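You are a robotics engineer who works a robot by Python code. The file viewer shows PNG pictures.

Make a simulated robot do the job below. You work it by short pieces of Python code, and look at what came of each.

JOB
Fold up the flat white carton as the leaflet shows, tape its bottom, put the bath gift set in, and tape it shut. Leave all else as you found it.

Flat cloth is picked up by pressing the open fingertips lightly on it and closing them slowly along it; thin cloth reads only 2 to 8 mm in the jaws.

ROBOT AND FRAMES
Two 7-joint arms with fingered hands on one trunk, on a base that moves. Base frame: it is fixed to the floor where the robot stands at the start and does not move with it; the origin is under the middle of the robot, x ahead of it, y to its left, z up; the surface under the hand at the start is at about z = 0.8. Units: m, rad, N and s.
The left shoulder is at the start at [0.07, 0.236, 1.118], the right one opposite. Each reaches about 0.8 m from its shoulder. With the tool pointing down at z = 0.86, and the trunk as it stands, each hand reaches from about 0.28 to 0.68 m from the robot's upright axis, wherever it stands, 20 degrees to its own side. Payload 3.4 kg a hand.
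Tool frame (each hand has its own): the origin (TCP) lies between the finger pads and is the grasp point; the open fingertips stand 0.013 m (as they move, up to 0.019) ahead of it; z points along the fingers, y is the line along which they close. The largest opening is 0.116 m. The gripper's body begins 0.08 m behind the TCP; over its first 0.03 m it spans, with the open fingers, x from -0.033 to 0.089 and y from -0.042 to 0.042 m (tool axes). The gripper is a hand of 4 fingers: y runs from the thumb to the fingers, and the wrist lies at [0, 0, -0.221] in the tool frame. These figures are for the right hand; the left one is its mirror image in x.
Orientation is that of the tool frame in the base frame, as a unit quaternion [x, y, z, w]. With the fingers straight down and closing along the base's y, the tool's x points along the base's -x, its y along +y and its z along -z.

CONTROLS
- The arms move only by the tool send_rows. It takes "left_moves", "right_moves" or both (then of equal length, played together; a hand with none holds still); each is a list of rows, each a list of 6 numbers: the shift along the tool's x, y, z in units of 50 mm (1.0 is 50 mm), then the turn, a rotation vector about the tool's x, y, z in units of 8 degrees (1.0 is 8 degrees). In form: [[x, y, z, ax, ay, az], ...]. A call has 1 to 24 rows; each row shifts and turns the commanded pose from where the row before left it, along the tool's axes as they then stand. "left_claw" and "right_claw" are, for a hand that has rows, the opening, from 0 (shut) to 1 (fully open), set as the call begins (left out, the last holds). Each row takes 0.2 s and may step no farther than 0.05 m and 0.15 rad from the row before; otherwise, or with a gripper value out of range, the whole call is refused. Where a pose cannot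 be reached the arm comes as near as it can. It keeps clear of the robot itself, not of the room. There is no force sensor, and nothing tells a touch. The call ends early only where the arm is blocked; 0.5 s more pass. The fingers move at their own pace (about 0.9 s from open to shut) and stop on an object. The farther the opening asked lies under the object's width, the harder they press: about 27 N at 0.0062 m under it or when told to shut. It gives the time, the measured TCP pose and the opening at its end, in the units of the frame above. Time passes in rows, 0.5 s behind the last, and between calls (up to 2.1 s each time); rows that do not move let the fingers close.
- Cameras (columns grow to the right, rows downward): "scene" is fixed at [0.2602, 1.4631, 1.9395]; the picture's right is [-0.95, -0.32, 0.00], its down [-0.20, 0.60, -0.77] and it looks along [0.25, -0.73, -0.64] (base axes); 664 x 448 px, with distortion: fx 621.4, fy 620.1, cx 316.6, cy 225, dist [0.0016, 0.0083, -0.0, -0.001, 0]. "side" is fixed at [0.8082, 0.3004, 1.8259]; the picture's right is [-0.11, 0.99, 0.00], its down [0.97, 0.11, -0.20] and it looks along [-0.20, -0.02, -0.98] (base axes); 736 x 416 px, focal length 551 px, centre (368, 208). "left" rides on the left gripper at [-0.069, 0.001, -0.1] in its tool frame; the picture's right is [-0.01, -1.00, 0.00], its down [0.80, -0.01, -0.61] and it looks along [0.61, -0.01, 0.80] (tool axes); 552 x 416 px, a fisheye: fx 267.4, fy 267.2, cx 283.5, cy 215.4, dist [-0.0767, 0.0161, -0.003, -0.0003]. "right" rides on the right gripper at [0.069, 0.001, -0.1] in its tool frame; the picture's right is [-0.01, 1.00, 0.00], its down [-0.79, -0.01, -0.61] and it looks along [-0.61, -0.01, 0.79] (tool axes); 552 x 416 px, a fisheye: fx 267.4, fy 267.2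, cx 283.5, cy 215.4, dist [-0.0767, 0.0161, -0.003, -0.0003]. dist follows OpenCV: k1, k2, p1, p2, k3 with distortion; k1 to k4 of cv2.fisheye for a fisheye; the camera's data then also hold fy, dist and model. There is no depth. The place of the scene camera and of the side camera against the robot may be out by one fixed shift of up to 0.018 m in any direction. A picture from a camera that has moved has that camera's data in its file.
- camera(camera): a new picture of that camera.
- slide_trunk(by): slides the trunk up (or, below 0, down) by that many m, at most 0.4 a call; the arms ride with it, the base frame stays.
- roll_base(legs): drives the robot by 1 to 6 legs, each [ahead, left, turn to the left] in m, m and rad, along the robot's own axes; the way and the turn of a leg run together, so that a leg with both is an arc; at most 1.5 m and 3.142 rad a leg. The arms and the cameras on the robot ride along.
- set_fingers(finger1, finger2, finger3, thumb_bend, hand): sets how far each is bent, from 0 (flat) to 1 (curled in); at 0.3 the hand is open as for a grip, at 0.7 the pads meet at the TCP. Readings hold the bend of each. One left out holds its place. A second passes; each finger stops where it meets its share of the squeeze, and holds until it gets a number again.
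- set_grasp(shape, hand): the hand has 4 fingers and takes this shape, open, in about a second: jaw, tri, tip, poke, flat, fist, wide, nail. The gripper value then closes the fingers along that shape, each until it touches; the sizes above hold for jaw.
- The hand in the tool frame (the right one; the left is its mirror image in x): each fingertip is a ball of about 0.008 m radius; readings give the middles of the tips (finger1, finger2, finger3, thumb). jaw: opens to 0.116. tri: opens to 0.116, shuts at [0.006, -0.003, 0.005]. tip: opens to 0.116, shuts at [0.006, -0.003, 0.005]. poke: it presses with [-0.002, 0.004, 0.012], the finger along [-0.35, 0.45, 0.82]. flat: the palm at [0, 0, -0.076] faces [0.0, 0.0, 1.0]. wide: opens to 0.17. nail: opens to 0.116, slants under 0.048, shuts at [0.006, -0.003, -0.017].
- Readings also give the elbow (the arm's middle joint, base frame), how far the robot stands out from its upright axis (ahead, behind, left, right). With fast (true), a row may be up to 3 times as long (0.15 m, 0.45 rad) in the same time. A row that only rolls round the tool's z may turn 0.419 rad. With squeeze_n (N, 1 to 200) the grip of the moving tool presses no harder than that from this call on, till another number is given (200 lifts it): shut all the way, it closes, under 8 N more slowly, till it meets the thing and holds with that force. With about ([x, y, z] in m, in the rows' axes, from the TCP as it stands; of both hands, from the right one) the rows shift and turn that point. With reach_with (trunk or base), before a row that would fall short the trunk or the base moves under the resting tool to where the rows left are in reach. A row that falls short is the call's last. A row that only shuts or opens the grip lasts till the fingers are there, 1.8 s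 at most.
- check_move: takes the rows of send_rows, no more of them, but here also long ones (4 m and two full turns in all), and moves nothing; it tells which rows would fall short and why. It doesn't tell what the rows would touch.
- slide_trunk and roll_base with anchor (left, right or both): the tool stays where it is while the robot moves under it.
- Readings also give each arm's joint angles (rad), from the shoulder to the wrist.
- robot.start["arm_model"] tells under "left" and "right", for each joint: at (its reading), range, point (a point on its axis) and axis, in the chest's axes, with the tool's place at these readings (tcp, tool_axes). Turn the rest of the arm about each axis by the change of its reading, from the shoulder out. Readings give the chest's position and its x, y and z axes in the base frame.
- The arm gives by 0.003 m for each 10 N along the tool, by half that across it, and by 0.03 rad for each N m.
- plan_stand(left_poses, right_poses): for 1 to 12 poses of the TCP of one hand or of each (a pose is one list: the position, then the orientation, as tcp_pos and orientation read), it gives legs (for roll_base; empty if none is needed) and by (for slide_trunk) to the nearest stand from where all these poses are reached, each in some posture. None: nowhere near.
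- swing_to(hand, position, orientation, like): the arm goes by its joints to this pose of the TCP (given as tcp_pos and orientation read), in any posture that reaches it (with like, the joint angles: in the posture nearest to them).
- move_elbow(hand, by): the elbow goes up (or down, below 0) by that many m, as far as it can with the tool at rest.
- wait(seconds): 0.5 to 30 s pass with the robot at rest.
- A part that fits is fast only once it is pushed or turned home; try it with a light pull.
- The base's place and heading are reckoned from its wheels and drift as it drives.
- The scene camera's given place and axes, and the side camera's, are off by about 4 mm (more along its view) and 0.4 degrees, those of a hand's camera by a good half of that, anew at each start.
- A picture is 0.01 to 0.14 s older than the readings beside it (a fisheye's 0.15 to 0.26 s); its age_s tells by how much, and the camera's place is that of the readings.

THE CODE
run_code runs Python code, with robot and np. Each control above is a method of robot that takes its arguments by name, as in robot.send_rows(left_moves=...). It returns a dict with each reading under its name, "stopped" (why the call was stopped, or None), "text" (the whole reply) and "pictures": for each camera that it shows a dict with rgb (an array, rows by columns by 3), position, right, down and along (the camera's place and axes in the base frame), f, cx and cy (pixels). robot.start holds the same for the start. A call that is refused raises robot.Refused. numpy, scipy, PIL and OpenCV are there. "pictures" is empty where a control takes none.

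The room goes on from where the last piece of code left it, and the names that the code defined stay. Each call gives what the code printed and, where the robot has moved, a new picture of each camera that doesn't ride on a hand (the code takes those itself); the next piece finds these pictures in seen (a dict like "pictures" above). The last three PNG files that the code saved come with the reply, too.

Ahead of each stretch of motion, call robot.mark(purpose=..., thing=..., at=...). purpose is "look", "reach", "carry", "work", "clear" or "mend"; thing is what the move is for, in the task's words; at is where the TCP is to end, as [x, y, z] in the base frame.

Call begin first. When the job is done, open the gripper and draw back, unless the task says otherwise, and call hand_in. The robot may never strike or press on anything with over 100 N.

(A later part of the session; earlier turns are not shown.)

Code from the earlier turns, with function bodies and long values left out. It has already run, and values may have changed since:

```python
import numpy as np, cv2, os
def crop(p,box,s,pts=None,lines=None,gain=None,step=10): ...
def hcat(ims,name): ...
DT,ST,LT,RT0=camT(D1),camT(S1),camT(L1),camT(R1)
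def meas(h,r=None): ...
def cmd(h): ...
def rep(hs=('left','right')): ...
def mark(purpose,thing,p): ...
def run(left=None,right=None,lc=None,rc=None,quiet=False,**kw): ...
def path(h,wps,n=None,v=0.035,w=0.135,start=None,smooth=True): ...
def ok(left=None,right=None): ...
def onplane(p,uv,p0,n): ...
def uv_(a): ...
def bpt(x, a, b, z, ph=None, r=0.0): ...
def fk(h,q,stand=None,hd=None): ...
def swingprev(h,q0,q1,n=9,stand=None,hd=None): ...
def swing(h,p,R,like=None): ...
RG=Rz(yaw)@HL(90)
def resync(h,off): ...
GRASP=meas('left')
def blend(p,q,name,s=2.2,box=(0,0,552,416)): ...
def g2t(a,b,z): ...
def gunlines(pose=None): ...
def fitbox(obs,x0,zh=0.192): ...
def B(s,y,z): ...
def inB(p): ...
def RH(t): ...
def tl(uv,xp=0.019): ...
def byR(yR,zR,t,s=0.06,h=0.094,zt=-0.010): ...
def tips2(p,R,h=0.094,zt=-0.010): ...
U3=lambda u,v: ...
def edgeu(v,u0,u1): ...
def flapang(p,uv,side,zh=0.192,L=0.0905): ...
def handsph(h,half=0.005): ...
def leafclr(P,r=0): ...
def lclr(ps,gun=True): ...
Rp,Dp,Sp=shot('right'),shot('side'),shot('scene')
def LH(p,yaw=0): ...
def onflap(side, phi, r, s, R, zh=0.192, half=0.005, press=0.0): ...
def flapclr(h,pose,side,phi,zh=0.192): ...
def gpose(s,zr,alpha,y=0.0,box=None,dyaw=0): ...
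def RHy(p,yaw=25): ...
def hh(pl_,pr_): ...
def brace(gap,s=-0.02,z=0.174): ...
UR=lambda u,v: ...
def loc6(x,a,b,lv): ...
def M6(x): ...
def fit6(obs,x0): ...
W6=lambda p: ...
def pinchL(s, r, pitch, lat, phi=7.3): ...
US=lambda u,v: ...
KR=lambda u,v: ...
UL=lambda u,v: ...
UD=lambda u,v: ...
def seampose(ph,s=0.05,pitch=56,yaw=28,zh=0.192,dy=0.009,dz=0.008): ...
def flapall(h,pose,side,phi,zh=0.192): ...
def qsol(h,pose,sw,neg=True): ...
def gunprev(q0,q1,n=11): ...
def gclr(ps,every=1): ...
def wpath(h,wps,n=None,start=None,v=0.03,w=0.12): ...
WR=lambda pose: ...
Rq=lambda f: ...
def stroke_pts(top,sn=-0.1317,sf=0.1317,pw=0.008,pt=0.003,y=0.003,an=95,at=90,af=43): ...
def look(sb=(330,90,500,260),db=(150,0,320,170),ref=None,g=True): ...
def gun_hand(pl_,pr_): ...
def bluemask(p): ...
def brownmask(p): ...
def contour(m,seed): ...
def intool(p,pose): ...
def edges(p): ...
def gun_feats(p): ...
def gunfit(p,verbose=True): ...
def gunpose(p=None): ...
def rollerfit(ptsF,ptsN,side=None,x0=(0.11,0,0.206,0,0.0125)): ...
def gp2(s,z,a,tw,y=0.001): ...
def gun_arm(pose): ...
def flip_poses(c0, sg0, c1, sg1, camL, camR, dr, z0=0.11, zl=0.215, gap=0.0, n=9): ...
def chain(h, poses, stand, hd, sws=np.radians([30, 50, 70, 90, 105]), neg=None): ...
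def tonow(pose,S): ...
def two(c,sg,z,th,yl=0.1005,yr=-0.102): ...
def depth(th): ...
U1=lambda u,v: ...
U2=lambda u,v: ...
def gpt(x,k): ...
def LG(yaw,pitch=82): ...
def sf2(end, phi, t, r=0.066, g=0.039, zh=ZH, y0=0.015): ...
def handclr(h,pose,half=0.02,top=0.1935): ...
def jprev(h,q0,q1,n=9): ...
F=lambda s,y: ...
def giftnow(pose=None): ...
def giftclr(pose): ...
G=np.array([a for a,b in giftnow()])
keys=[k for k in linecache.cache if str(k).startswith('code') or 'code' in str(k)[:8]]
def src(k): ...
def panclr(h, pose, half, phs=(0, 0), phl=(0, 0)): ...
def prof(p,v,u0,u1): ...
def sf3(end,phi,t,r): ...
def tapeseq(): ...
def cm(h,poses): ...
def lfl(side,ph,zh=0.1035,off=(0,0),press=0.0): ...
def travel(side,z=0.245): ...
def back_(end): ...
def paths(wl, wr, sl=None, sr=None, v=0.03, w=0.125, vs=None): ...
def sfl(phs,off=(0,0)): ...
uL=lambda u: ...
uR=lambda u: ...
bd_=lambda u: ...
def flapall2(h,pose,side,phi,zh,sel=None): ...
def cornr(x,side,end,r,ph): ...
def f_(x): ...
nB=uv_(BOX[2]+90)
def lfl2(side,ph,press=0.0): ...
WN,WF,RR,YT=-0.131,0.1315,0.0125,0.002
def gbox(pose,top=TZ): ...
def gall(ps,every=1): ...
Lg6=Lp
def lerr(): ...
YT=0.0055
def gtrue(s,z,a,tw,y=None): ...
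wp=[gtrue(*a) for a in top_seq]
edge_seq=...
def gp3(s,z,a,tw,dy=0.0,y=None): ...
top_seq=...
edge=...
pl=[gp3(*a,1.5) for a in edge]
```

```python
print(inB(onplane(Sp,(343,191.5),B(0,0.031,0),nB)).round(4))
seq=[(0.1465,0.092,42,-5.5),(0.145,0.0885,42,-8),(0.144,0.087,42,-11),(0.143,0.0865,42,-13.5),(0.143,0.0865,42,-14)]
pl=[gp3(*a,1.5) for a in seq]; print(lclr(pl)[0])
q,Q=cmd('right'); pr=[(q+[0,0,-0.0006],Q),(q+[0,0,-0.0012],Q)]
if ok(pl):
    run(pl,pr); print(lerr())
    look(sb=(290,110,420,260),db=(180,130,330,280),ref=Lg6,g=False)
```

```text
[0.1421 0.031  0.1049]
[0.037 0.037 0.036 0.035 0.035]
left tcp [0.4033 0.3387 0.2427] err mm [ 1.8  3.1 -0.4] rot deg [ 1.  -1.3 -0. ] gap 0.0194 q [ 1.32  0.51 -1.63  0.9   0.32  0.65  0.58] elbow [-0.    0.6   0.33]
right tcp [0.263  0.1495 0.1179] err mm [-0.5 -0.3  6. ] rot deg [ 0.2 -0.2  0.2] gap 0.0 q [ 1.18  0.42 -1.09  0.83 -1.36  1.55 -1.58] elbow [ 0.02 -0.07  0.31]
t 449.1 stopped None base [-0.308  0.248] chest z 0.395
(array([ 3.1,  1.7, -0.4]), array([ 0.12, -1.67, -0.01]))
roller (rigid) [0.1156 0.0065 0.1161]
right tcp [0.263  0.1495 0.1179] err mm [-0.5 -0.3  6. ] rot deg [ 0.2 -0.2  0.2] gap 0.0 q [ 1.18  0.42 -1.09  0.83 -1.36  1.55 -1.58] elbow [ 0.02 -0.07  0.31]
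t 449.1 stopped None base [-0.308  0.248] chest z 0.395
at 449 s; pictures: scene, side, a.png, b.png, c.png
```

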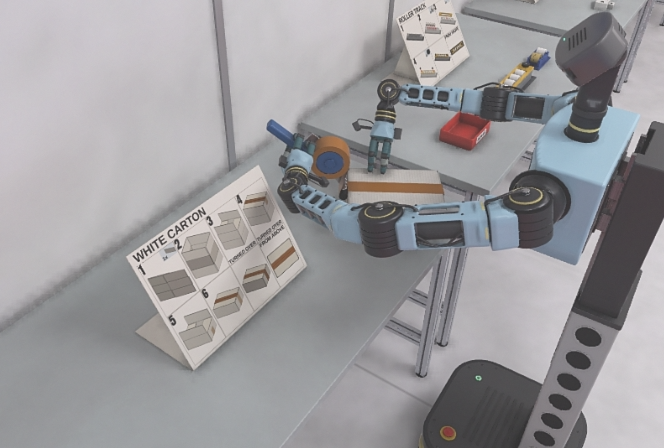

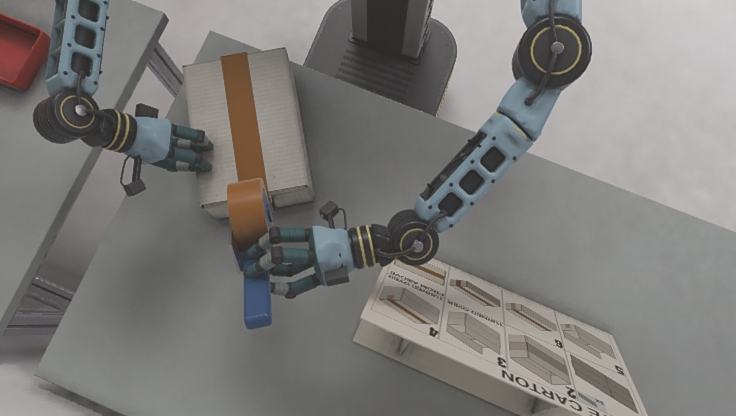

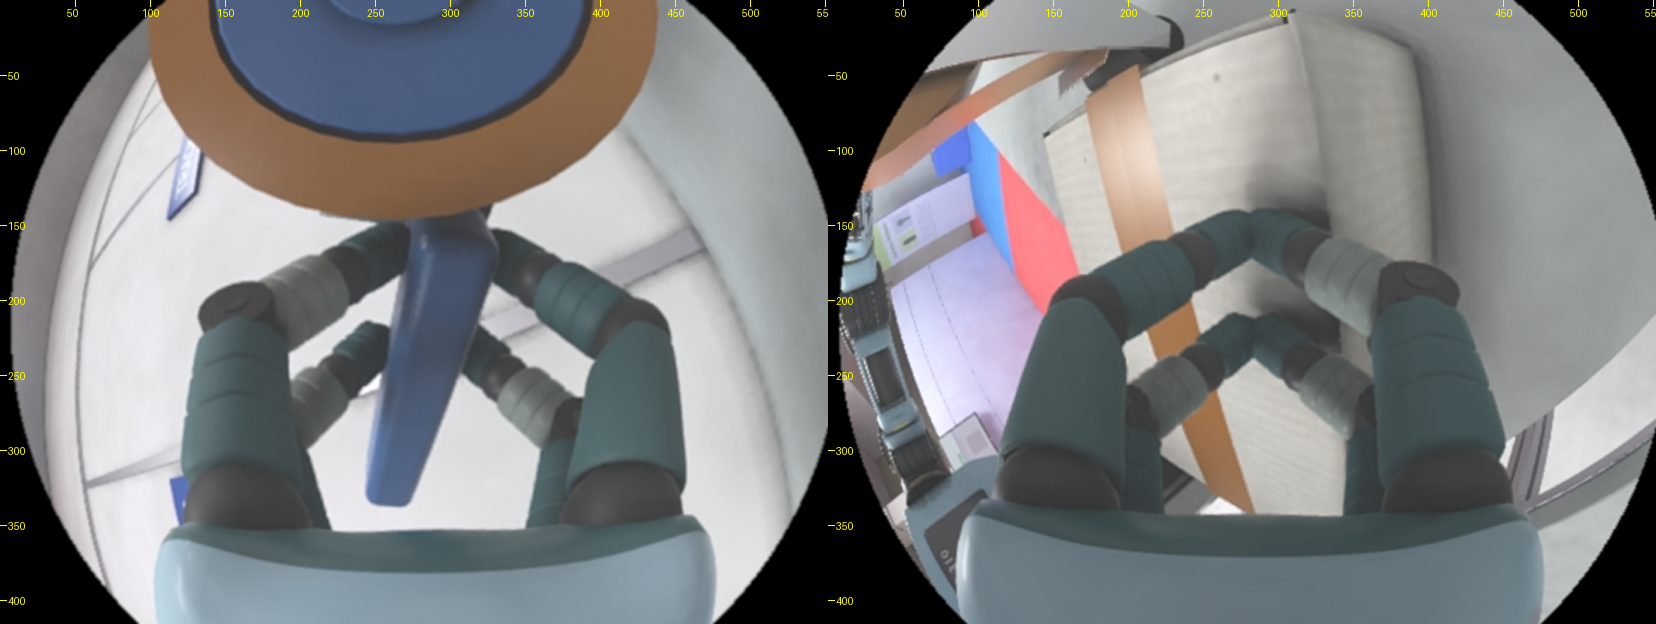

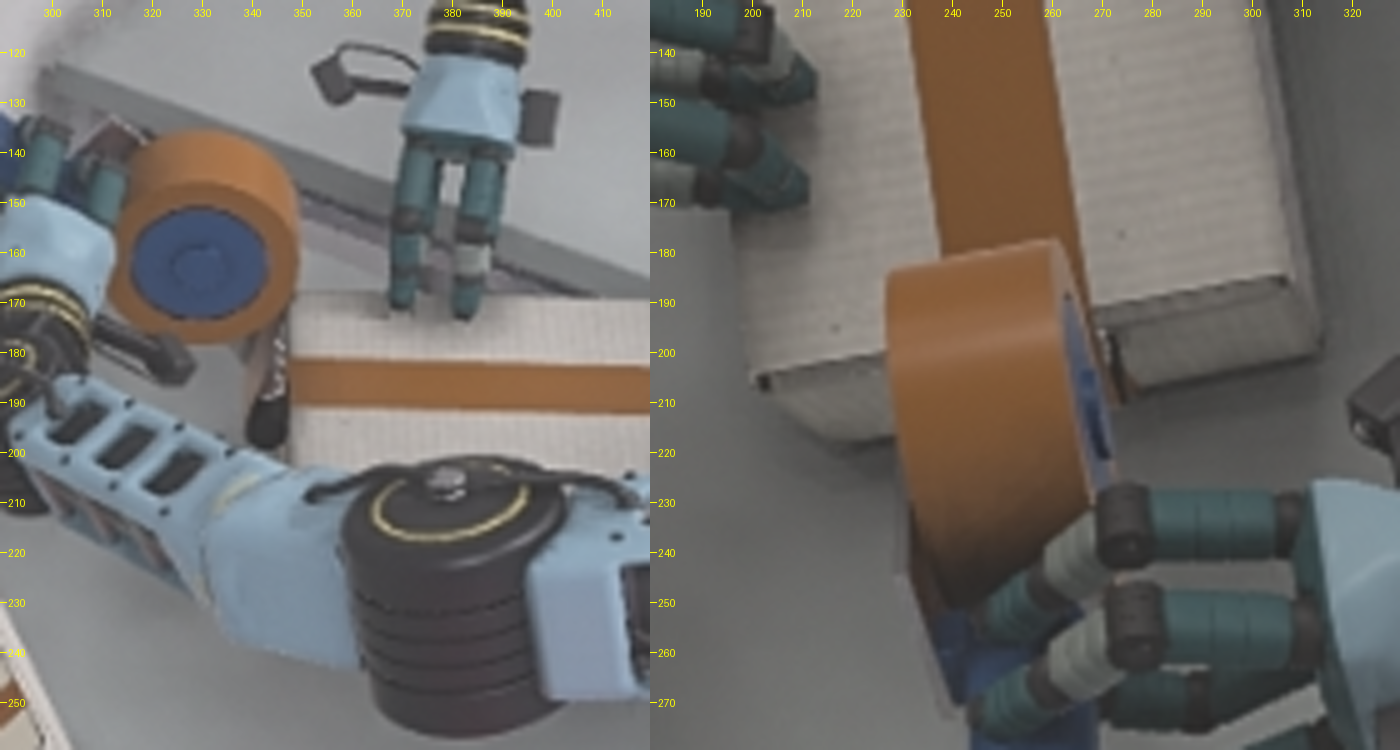

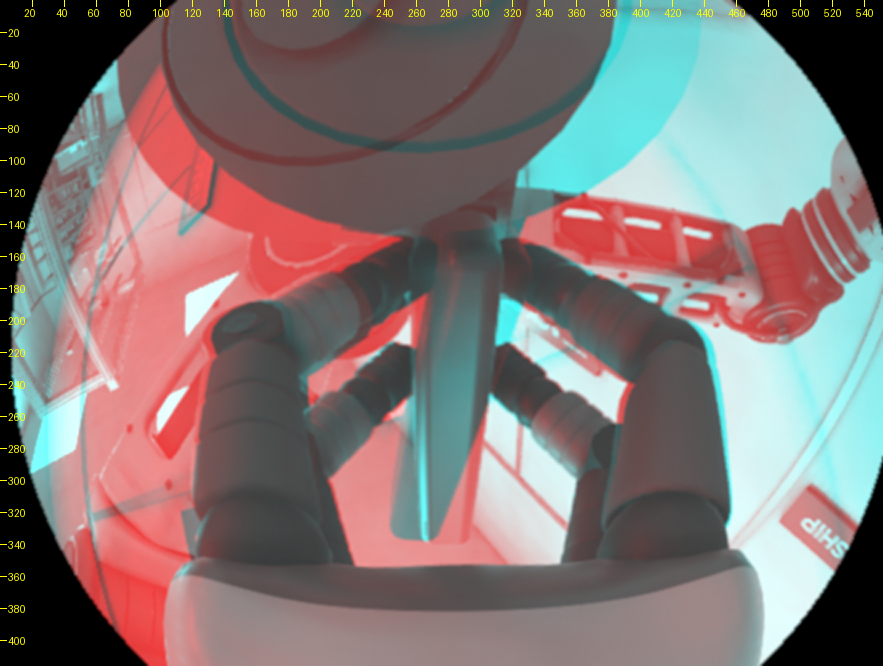

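```python
seq=[(0.1425,0.0865,42.5,-15.8),(0.1425,0.083,42.5,-16),(0.1425,0.076,42.5,-16),(0.1425,0.068,42.5,-16),(0.1425,0.060,42.7,-16),(0.1425,0.053,43,-16),(0.1425,0.049,43,-16),(0.1425,0.048,43,-16)]
pl=[gp3(*a,1.5) for a in seq]; print(lclr(pl)[0])
if ok(pl):
    run(pl); print(lerr())
    look(sb=(290,110,420,260),db=(180,130,330,280),ref=Lg6,g=False)
```

```text
[0.036 0.035 0.032 0.03  0.029 0.028 0.027 0.027]
left tcp [0.4001 0.3375 0.2065] err mm [ 1.3  3.7 -0.2] rot deg [ 1.2 -1.7  0.4] gap 0.0201 q [ 1.24  0.47 -1.6   0.83  0.33  0.69  0.53] elbow [-0.01  0.59  0.31]
t 451.4 stopped None base [-0.308  0.248] chest z 0.395
(array([ 3.1,  2.4, -0.2]), array([ 0.13, -2.07,  0.38]))
roller (rigid) [0.111  0.0061 0.0815]
right tcp [0.2633 0.1493 0.1179] err mm [-0.2 -0.5  6. ] rot deg [ 0.1 -0.1  0.1] gap 0.0 q [ 1.18  0.42 -1.09  0.83 -1.36  1.56 -1.58] elbow [ 0.02 -0.07  0.31]
t 451.4 stopped None base [-0.308  0.248] chest z 0.395
at 451 s; pictures: scene, side, a.png, b.png, c.png
```

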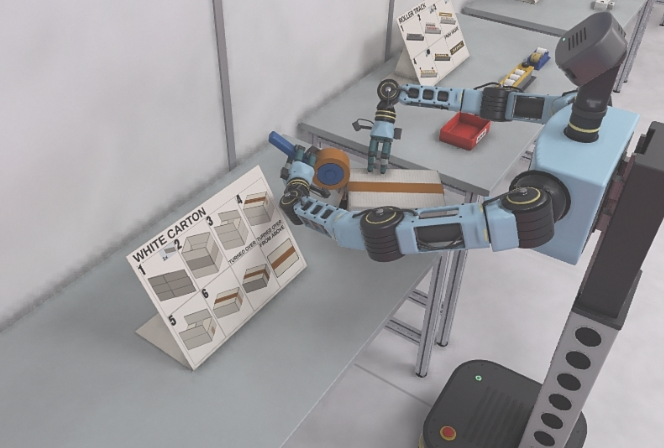

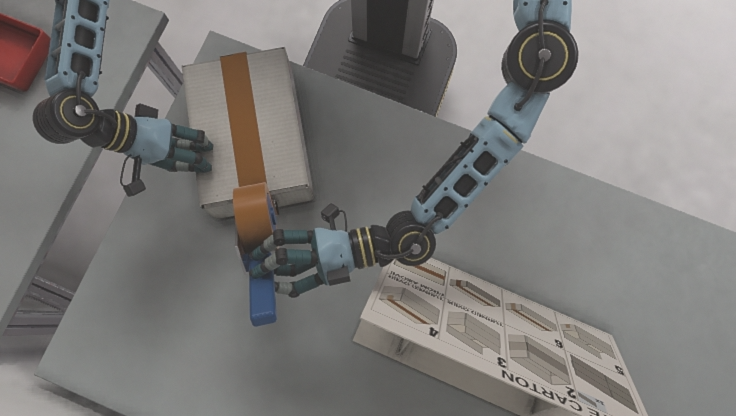

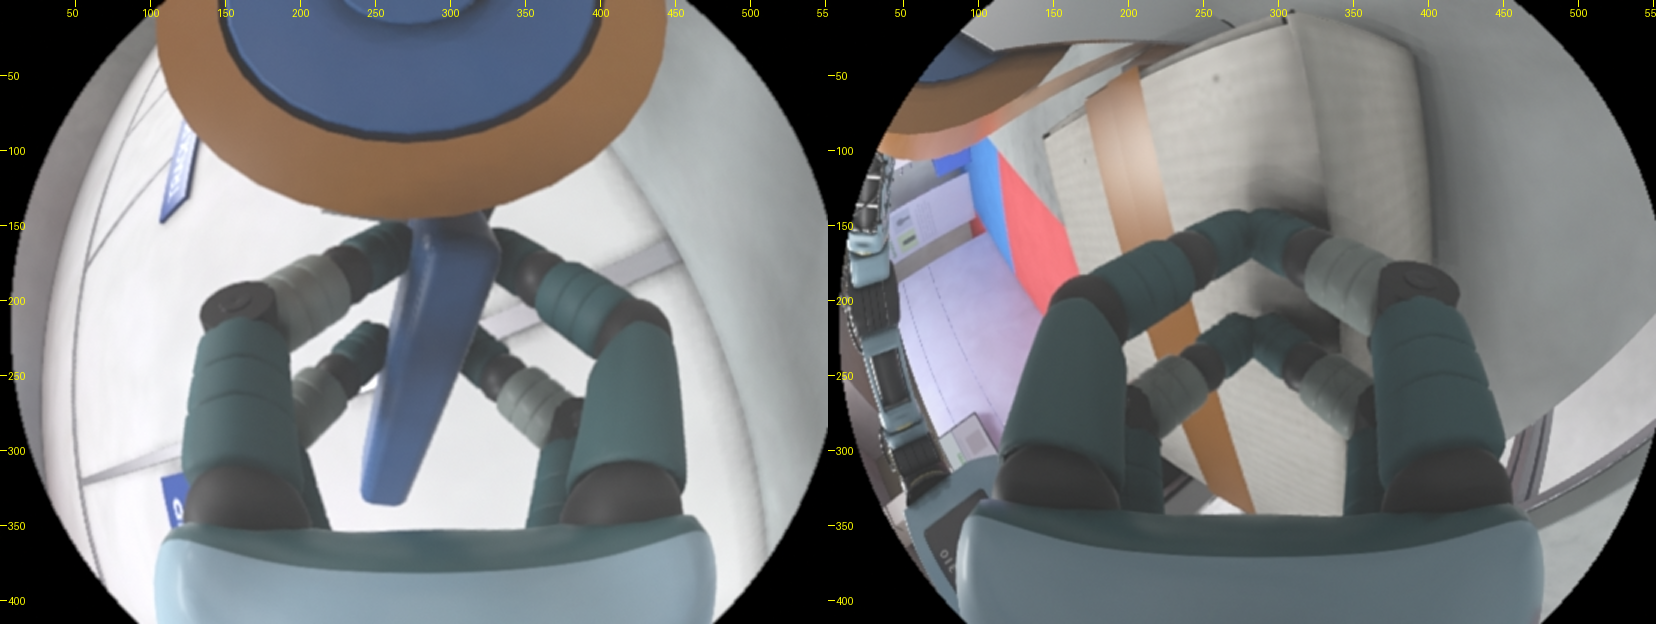

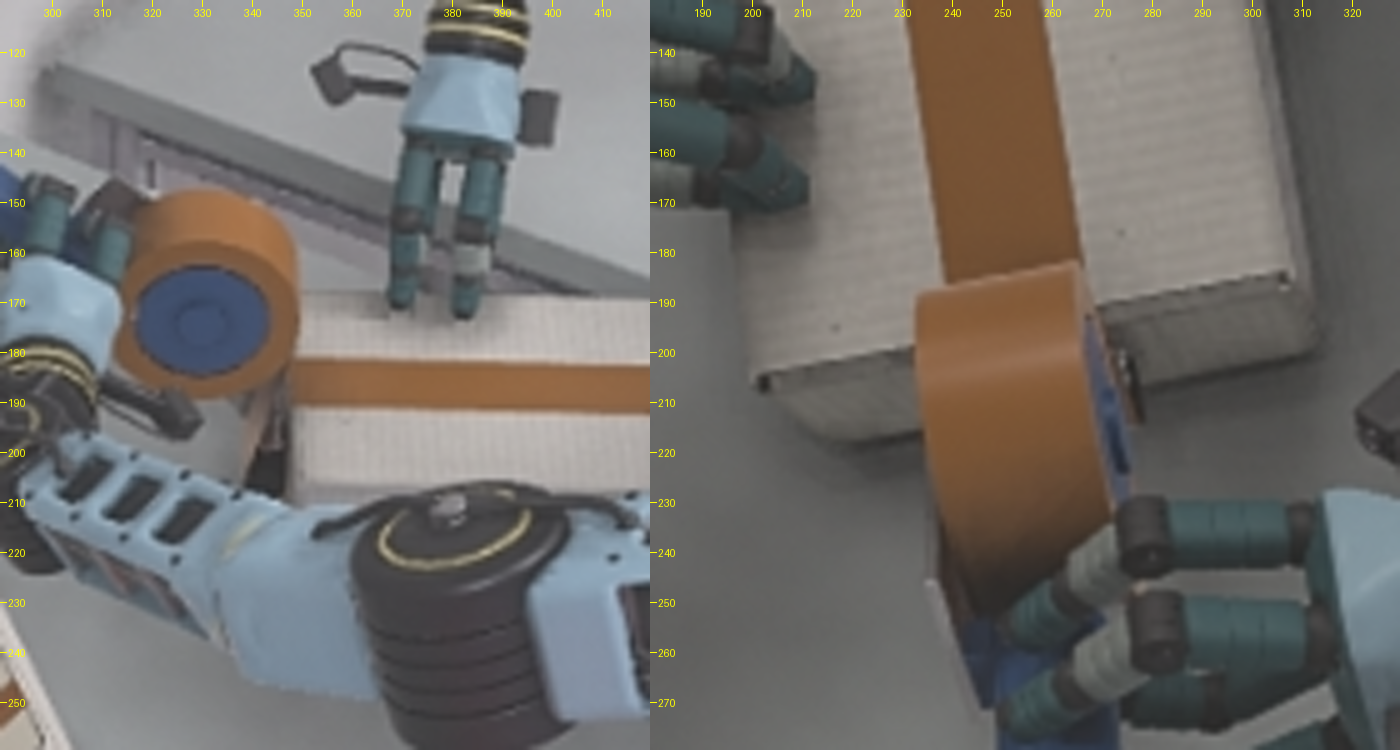

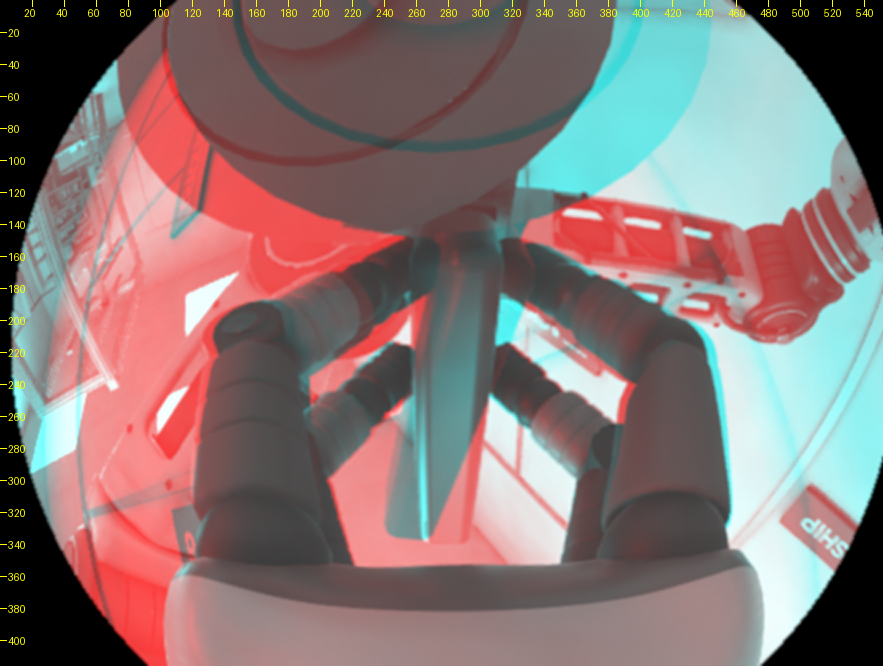

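```python
g4=lambda s,z,a,y=0.0045:gpose(s,z,a,y,dyaw=1.5)
pl=path('left',[g4(0.134,0.057,43),g4(0.136,0.054,54),g4(0.140,0.054,67)],v=0.025,w=0.10)
pl2=path('left',[g4(0.168,0.064,68),g4(0.185,0.105,71,0.02)],start=pl[-1],v=0.022,w=0.1)
al=pl+pl2; print(len(pl),len(pl2),lclr(al).min(1),min(gun_hand(x,meas('right')) for x in al))
if ok(al):
    mark('work','cut the tape',pl[-1][0]); run(pl); print(lerr())
    look(sb=(290,110,420,260),db=(180,130,330,280),ref=Lg6,g=False)
```

```text
10 6 [0.027 0.042] 0.0261
left tcp [0.3349 0.2929 0.2526] err mm [-0.2  3.2  4.6] rot deg [-0.  -0.4 -0.1] gap 0.0188 q [ 1.14  0.68 -1.39  1.41  0.15  0.32 -0.09] elbow [-0.04  0.64  0.31]
t 454.0 stopped None base [-0.308  0.248] chest z 0.394
(array([1.5, 2.8, 4.6]), array([-0.21, -0.29, -0.09]))
roller (rigid) [0.1425 0.0067 0.0584]
right tcp [0.2633 0.1493 0.1179] err mm [-0.2 -0.5  6. ] rot deg [ 0.1 -0.2  0.1] gap 0.0 q [ 1.18  0.41 -1.09  0.83 -1.36  1.55 -1.59] elbow [ 0.02 -0.06  0.31]
t 454.0 stopped None base [-0.308  0.248] chest z 0.394
at 454 s; pictures: scene, side, a.png, b.png, c.png
```

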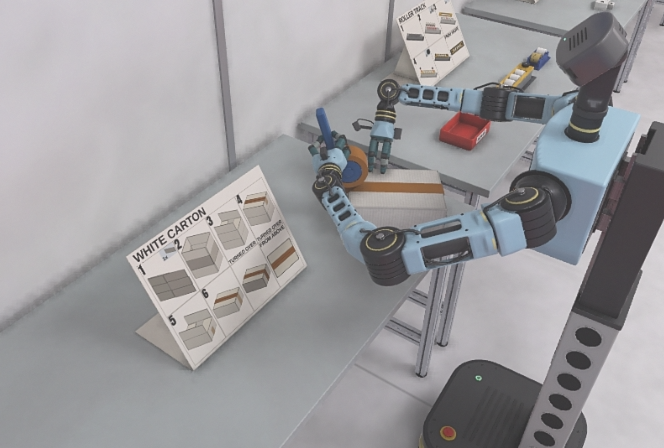

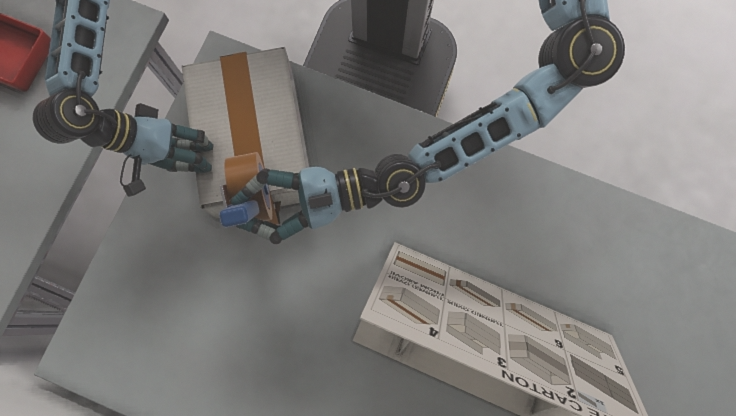

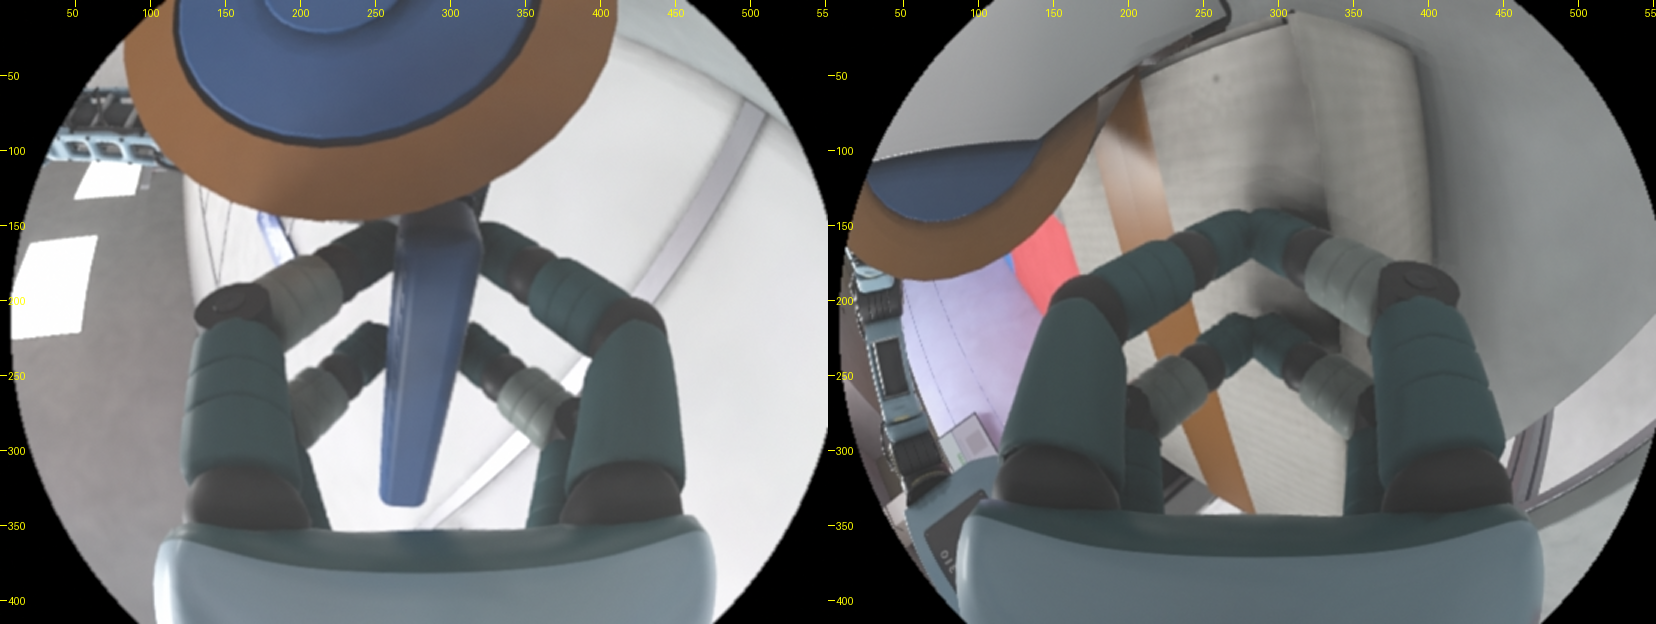

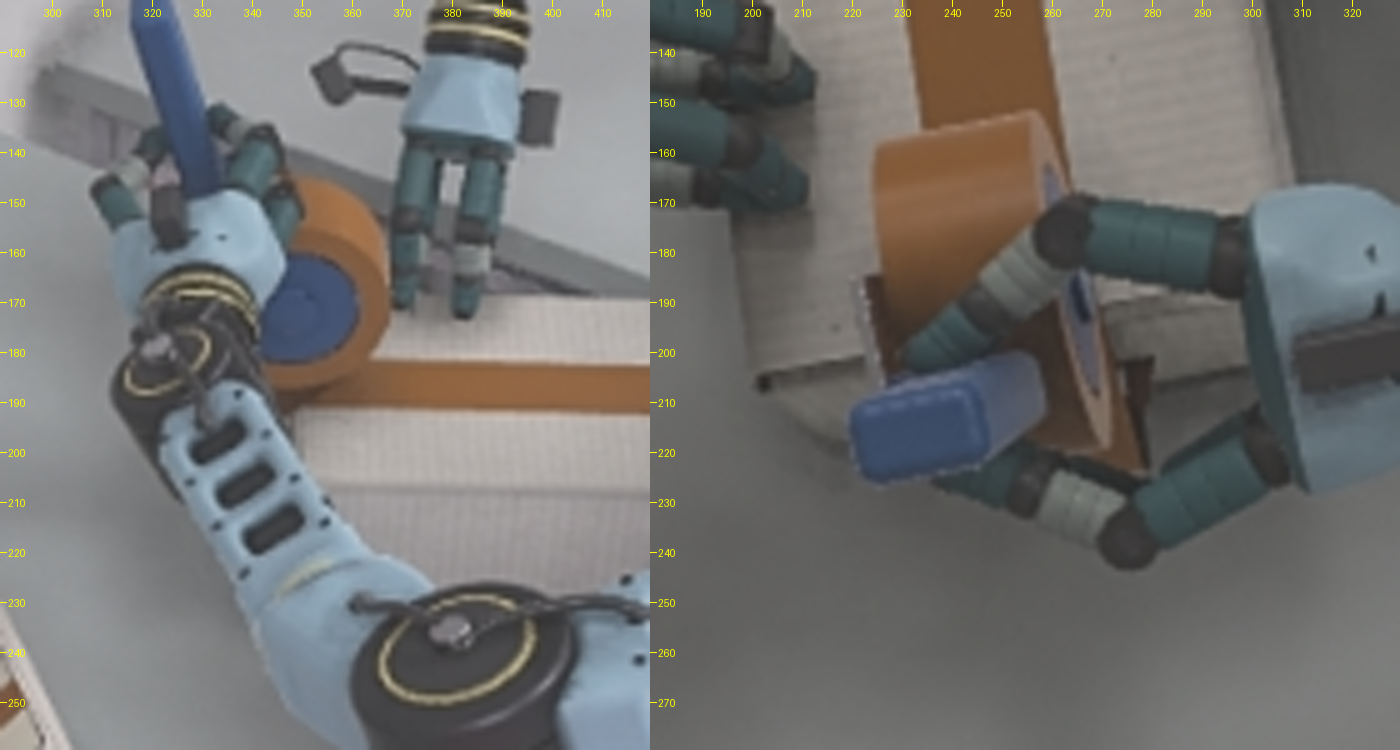

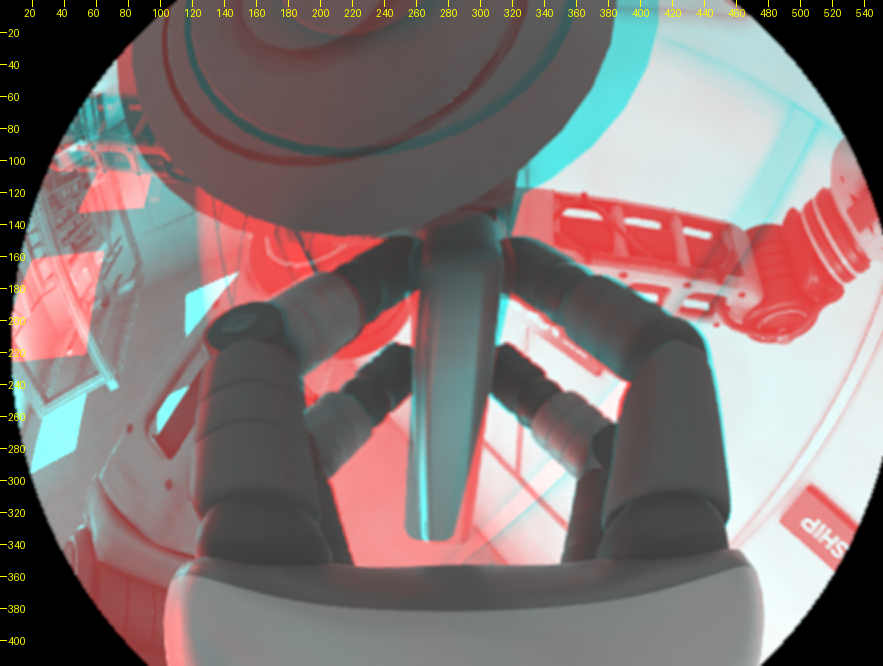

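```python
pl2=path('left',[g4(0.168,0.064,68),g4(0.185,0.105,72,0.025),g4(0.175,0.14,77,0.06)],v=0.024,w=0.1); print(lclr(pl2).min(1),min(gun_hand(x,meas('right')) for x in pl2),[gbox(x) for x in pl2])
if ok(pl2):
    mark('clear','tape dispenser',pl2[-1][0]); run(pl2); print(lerr())
    look(sb=(290,110,420,260),db=(180,130,330,280),ref=Lg6,g=False)
```

```text
[0.094 0.043] 0.0263 [np.float64(0.0), np.float64(0.008), np.float64(0.02), np.float64(0.027), np.float64(0.038), np.float64(0.044), np.float64(0.044), np.float64(0.044), np.float64(0.044)]
left tcp [0.3065 0.3375 0.3383] err mm [ 0.2  1.4 -0.7] rot deg [-0.1  0.5  0.1] gap 0.019 q [ 1.41  0.94 -1.52  1.67  0.13  0.28 -0.01] elbow [-0.07  0.69  0.37]
t 456.5 stopped None base [-0.308  0.248] chest z 0.395
(array([ 0.9,  1.1, -0.7]), array([0.2 , 0.5 , 0.08]))
roller (rigid) [0.1742 0.0618 0.1394]
right tcp [0.2634 0.1493 0.1179] err mm [-0.1 -0.5  6. ] rot deg [ 0.3 -0.3  0. ] gap 0.0 q [ 1.18  0.41 -1.09  0.83 -1.36  1.56 -1.58] elbow [ 0.02 -0.06  0.3 ]
t 456.5 stopped None base [-0.308  0.248] chest z 0.395
at 456 s; pictures: scene, side, a.png, b.png, c.png
```

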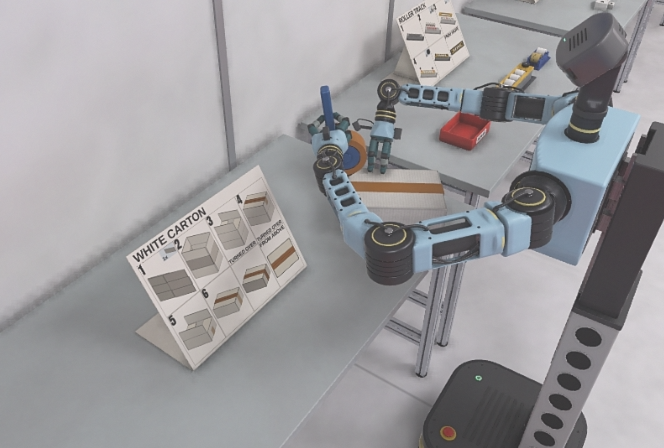

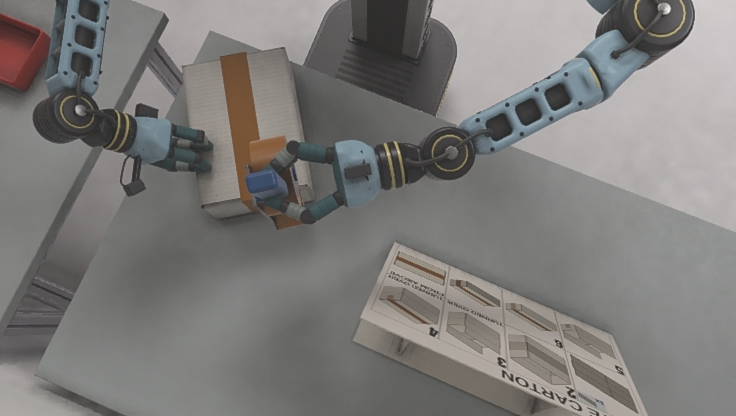

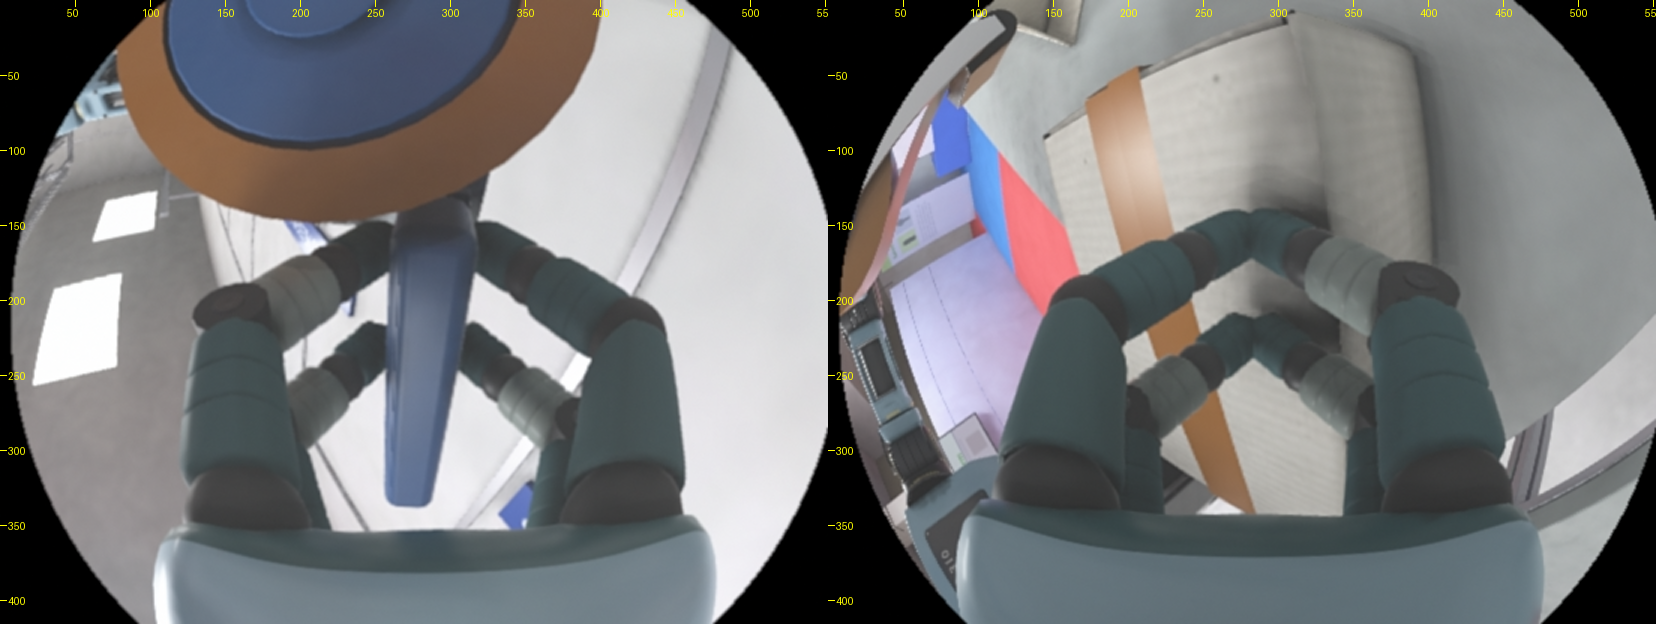

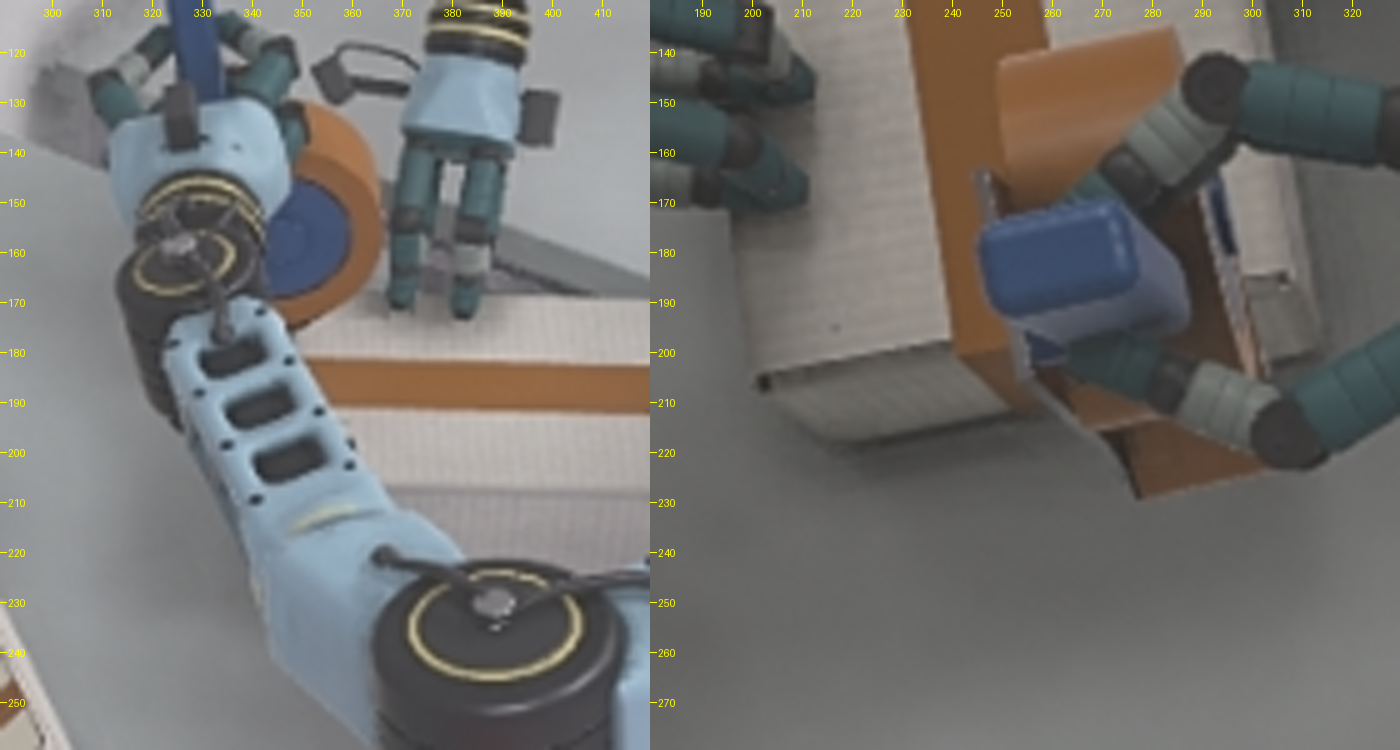

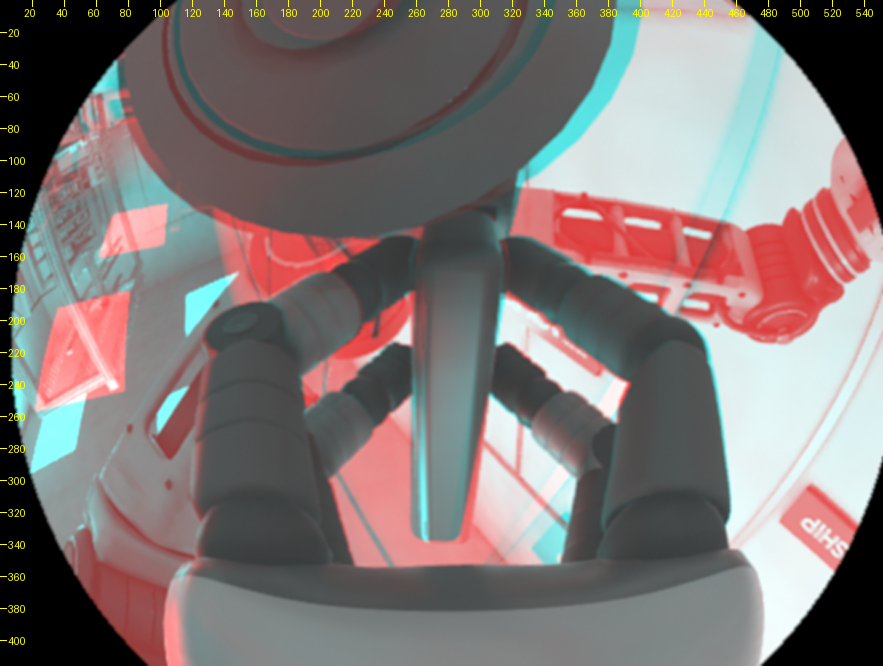

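```python
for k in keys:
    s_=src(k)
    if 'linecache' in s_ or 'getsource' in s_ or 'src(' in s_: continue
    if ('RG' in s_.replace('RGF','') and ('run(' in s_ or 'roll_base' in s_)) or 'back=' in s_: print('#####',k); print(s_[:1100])
print(type(G),np.shape(G),RG.round(3))
```

```text
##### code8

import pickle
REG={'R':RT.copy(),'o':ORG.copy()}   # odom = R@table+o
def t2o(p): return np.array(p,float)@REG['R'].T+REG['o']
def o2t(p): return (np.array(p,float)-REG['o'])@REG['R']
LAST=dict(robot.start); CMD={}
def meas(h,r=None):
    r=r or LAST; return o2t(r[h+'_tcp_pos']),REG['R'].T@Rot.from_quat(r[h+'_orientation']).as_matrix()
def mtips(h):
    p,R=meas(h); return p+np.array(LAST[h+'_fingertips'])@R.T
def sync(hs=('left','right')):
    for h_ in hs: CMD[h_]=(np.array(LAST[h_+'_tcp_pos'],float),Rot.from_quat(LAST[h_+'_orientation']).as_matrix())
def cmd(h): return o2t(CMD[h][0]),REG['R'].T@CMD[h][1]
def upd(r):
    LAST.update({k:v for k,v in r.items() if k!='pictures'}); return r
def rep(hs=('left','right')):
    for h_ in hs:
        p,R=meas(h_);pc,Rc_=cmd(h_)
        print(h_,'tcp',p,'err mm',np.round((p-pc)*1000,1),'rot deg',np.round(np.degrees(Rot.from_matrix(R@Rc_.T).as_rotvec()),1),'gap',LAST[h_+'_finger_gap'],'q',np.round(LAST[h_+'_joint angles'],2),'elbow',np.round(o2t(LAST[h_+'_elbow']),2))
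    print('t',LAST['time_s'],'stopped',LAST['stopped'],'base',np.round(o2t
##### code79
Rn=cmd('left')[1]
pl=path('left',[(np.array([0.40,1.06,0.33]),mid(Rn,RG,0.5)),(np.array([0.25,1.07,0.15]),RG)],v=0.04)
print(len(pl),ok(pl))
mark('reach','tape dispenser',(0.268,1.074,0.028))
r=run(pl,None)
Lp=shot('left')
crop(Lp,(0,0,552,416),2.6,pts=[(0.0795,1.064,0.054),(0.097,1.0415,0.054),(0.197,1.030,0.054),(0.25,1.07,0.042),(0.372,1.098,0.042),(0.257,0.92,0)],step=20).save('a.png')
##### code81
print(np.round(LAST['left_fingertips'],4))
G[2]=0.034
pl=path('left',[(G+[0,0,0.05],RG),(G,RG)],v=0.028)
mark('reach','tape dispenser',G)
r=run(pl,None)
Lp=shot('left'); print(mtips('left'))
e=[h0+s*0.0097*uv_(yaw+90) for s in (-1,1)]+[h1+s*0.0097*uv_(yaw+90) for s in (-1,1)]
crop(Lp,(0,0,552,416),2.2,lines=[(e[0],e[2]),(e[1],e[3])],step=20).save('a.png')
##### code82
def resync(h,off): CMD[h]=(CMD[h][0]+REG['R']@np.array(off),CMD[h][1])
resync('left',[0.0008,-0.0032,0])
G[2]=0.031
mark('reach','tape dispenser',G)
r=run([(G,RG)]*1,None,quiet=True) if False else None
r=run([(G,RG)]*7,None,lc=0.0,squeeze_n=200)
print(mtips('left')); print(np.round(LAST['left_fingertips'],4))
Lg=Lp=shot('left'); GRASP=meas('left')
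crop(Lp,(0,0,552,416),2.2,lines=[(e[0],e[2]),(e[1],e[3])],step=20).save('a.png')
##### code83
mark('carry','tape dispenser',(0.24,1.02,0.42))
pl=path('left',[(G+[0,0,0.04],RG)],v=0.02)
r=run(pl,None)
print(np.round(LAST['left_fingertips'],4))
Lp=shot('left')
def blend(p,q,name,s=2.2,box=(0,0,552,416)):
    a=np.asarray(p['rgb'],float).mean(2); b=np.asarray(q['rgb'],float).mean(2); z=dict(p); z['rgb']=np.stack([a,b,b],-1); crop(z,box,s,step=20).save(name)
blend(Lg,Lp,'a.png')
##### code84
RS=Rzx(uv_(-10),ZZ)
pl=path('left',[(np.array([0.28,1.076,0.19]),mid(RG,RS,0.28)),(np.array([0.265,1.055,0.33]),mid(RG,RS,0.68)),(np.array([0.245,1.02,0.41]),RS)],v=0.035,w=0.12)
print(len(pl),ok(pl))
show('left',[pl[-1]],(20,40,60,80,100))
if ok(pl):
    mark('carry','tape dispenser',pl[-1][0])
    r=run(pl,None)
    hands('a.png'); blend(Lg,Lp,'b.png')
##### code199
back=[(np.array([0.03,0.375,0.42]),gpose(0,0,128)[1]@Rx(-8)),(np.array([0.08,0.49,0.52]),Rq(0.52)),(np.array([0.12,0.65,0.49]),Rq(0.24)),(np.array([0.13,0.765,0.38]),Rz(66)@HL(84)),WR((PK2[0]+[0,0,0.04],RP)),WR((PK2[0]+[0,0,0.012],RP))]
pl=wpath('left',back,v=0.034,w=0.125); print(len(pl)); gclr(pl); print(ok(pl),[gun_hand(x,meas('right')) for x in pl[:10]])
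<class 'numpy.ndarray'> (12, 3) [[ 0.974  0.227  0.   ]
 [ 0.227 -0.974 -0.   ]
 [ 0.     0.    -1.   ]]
at 456 s; pictures: none, as the robot has not moved
```

```python
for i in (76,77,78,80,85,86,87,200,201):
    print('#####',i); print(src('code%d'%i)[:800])
print(GRASP)
hcat([crop(ST,(0,0,664,448),1.25,step=50),crop(DT,(0,0,736,416),1.25,step=50)],'a.png')
```

```text
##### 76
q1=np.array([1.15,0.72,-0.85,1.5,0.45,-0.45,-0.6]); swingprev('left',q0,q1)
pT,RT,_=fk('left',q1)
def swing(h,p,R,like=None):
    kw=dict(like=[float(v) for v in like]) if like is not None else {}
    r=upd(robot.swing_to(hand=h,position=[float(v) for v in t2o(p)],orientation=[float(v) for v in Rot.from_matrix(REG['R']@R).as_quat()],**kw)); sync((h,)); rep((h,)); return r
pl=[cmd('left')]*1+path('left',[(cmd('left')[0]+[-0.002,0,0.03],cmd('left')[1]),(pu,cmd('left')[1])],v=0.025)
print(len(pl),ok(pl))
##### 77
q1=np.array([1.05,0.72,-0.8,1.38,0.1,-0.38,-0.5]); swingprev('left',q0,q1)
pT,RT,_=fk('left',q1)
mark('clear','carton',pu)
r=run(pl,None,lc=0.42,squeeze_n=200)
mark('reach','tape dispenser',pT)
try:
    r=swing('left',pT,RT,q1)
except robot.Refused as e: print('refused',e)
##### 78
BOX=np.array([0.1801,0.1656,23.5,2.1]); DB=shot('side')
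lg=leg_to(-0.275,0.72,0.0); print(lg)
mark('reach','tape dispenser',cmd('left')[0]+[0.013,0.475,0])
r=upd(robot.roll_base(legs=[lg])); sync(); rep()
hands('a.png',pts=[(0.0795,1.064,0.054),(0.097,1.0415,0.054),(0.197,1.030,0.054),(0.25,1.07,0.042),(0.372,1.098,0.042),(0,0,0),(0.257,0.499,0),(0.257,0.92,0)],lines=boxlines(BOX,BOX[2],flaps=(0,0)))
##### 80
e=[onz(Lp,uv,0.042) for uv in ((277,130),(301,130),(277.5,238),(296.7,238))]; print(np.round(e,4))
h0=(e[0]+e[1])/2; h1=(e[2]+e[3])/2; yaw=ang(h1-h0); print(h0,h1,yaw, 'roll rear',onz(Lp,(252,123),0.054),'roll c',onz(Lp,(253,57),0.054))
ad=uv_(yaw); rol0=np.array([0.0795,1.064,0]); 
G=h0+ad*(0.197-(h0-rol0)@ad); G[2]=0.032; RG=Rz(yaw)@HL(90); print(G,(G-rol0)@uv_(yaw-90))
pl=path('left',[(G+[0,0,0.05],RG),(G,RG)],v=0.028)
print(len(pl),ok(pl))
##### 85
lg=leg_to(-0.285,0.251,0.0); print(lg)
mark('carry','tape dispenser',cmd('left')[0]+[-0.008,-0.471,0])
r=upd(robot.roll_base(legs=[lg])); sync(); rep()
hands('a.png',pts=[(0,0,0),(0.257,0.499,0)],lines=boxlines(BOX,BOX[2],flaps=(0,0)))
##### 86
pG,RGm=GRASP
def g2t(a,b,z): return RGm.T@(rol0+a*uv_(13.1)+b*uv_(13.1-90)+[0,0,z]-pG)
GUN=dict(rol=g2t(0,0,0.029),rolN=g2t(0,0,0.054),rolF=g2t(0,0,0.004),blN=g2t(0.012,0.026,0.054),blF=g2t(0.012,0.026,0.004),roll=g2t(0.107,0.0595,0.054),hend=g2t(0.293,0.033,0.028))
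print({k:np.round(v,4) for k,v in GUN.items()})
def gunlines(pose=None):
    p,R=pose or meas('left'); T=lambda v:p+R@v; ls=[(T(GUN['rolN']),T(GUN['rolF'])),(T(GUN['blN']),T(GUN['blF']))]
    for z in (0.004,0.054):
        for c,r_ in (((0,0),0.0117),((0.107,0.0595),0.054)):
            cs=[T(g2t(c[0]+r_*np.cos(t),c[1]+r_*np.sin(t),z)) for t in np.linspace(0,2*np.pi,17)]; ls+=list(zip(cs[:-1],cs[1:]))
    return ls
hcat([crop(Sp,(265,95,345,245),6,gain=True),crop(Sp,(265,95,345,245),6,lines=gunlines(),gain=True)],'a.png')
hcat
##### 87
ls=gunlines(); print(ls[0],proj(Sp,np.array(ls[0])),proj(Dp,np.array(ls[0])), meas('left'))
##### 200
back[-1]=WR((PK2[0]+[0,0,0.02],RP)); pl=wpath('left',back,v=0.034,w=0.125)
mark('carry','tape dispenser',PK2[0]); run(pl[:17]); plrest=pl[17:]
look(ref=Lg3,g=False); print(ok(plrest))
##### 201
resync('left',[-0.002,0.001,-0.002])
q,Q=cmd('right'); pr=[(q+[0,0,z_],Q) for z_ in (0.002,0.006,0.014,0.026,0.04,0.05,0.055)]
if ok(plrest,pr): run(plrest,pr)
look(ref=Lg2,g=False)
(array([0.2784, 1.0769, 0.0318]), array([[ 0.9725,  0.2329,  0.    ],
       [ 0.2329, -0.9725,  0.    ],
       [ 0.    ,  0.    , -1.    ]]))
at 456 s; pictures: a.png
```

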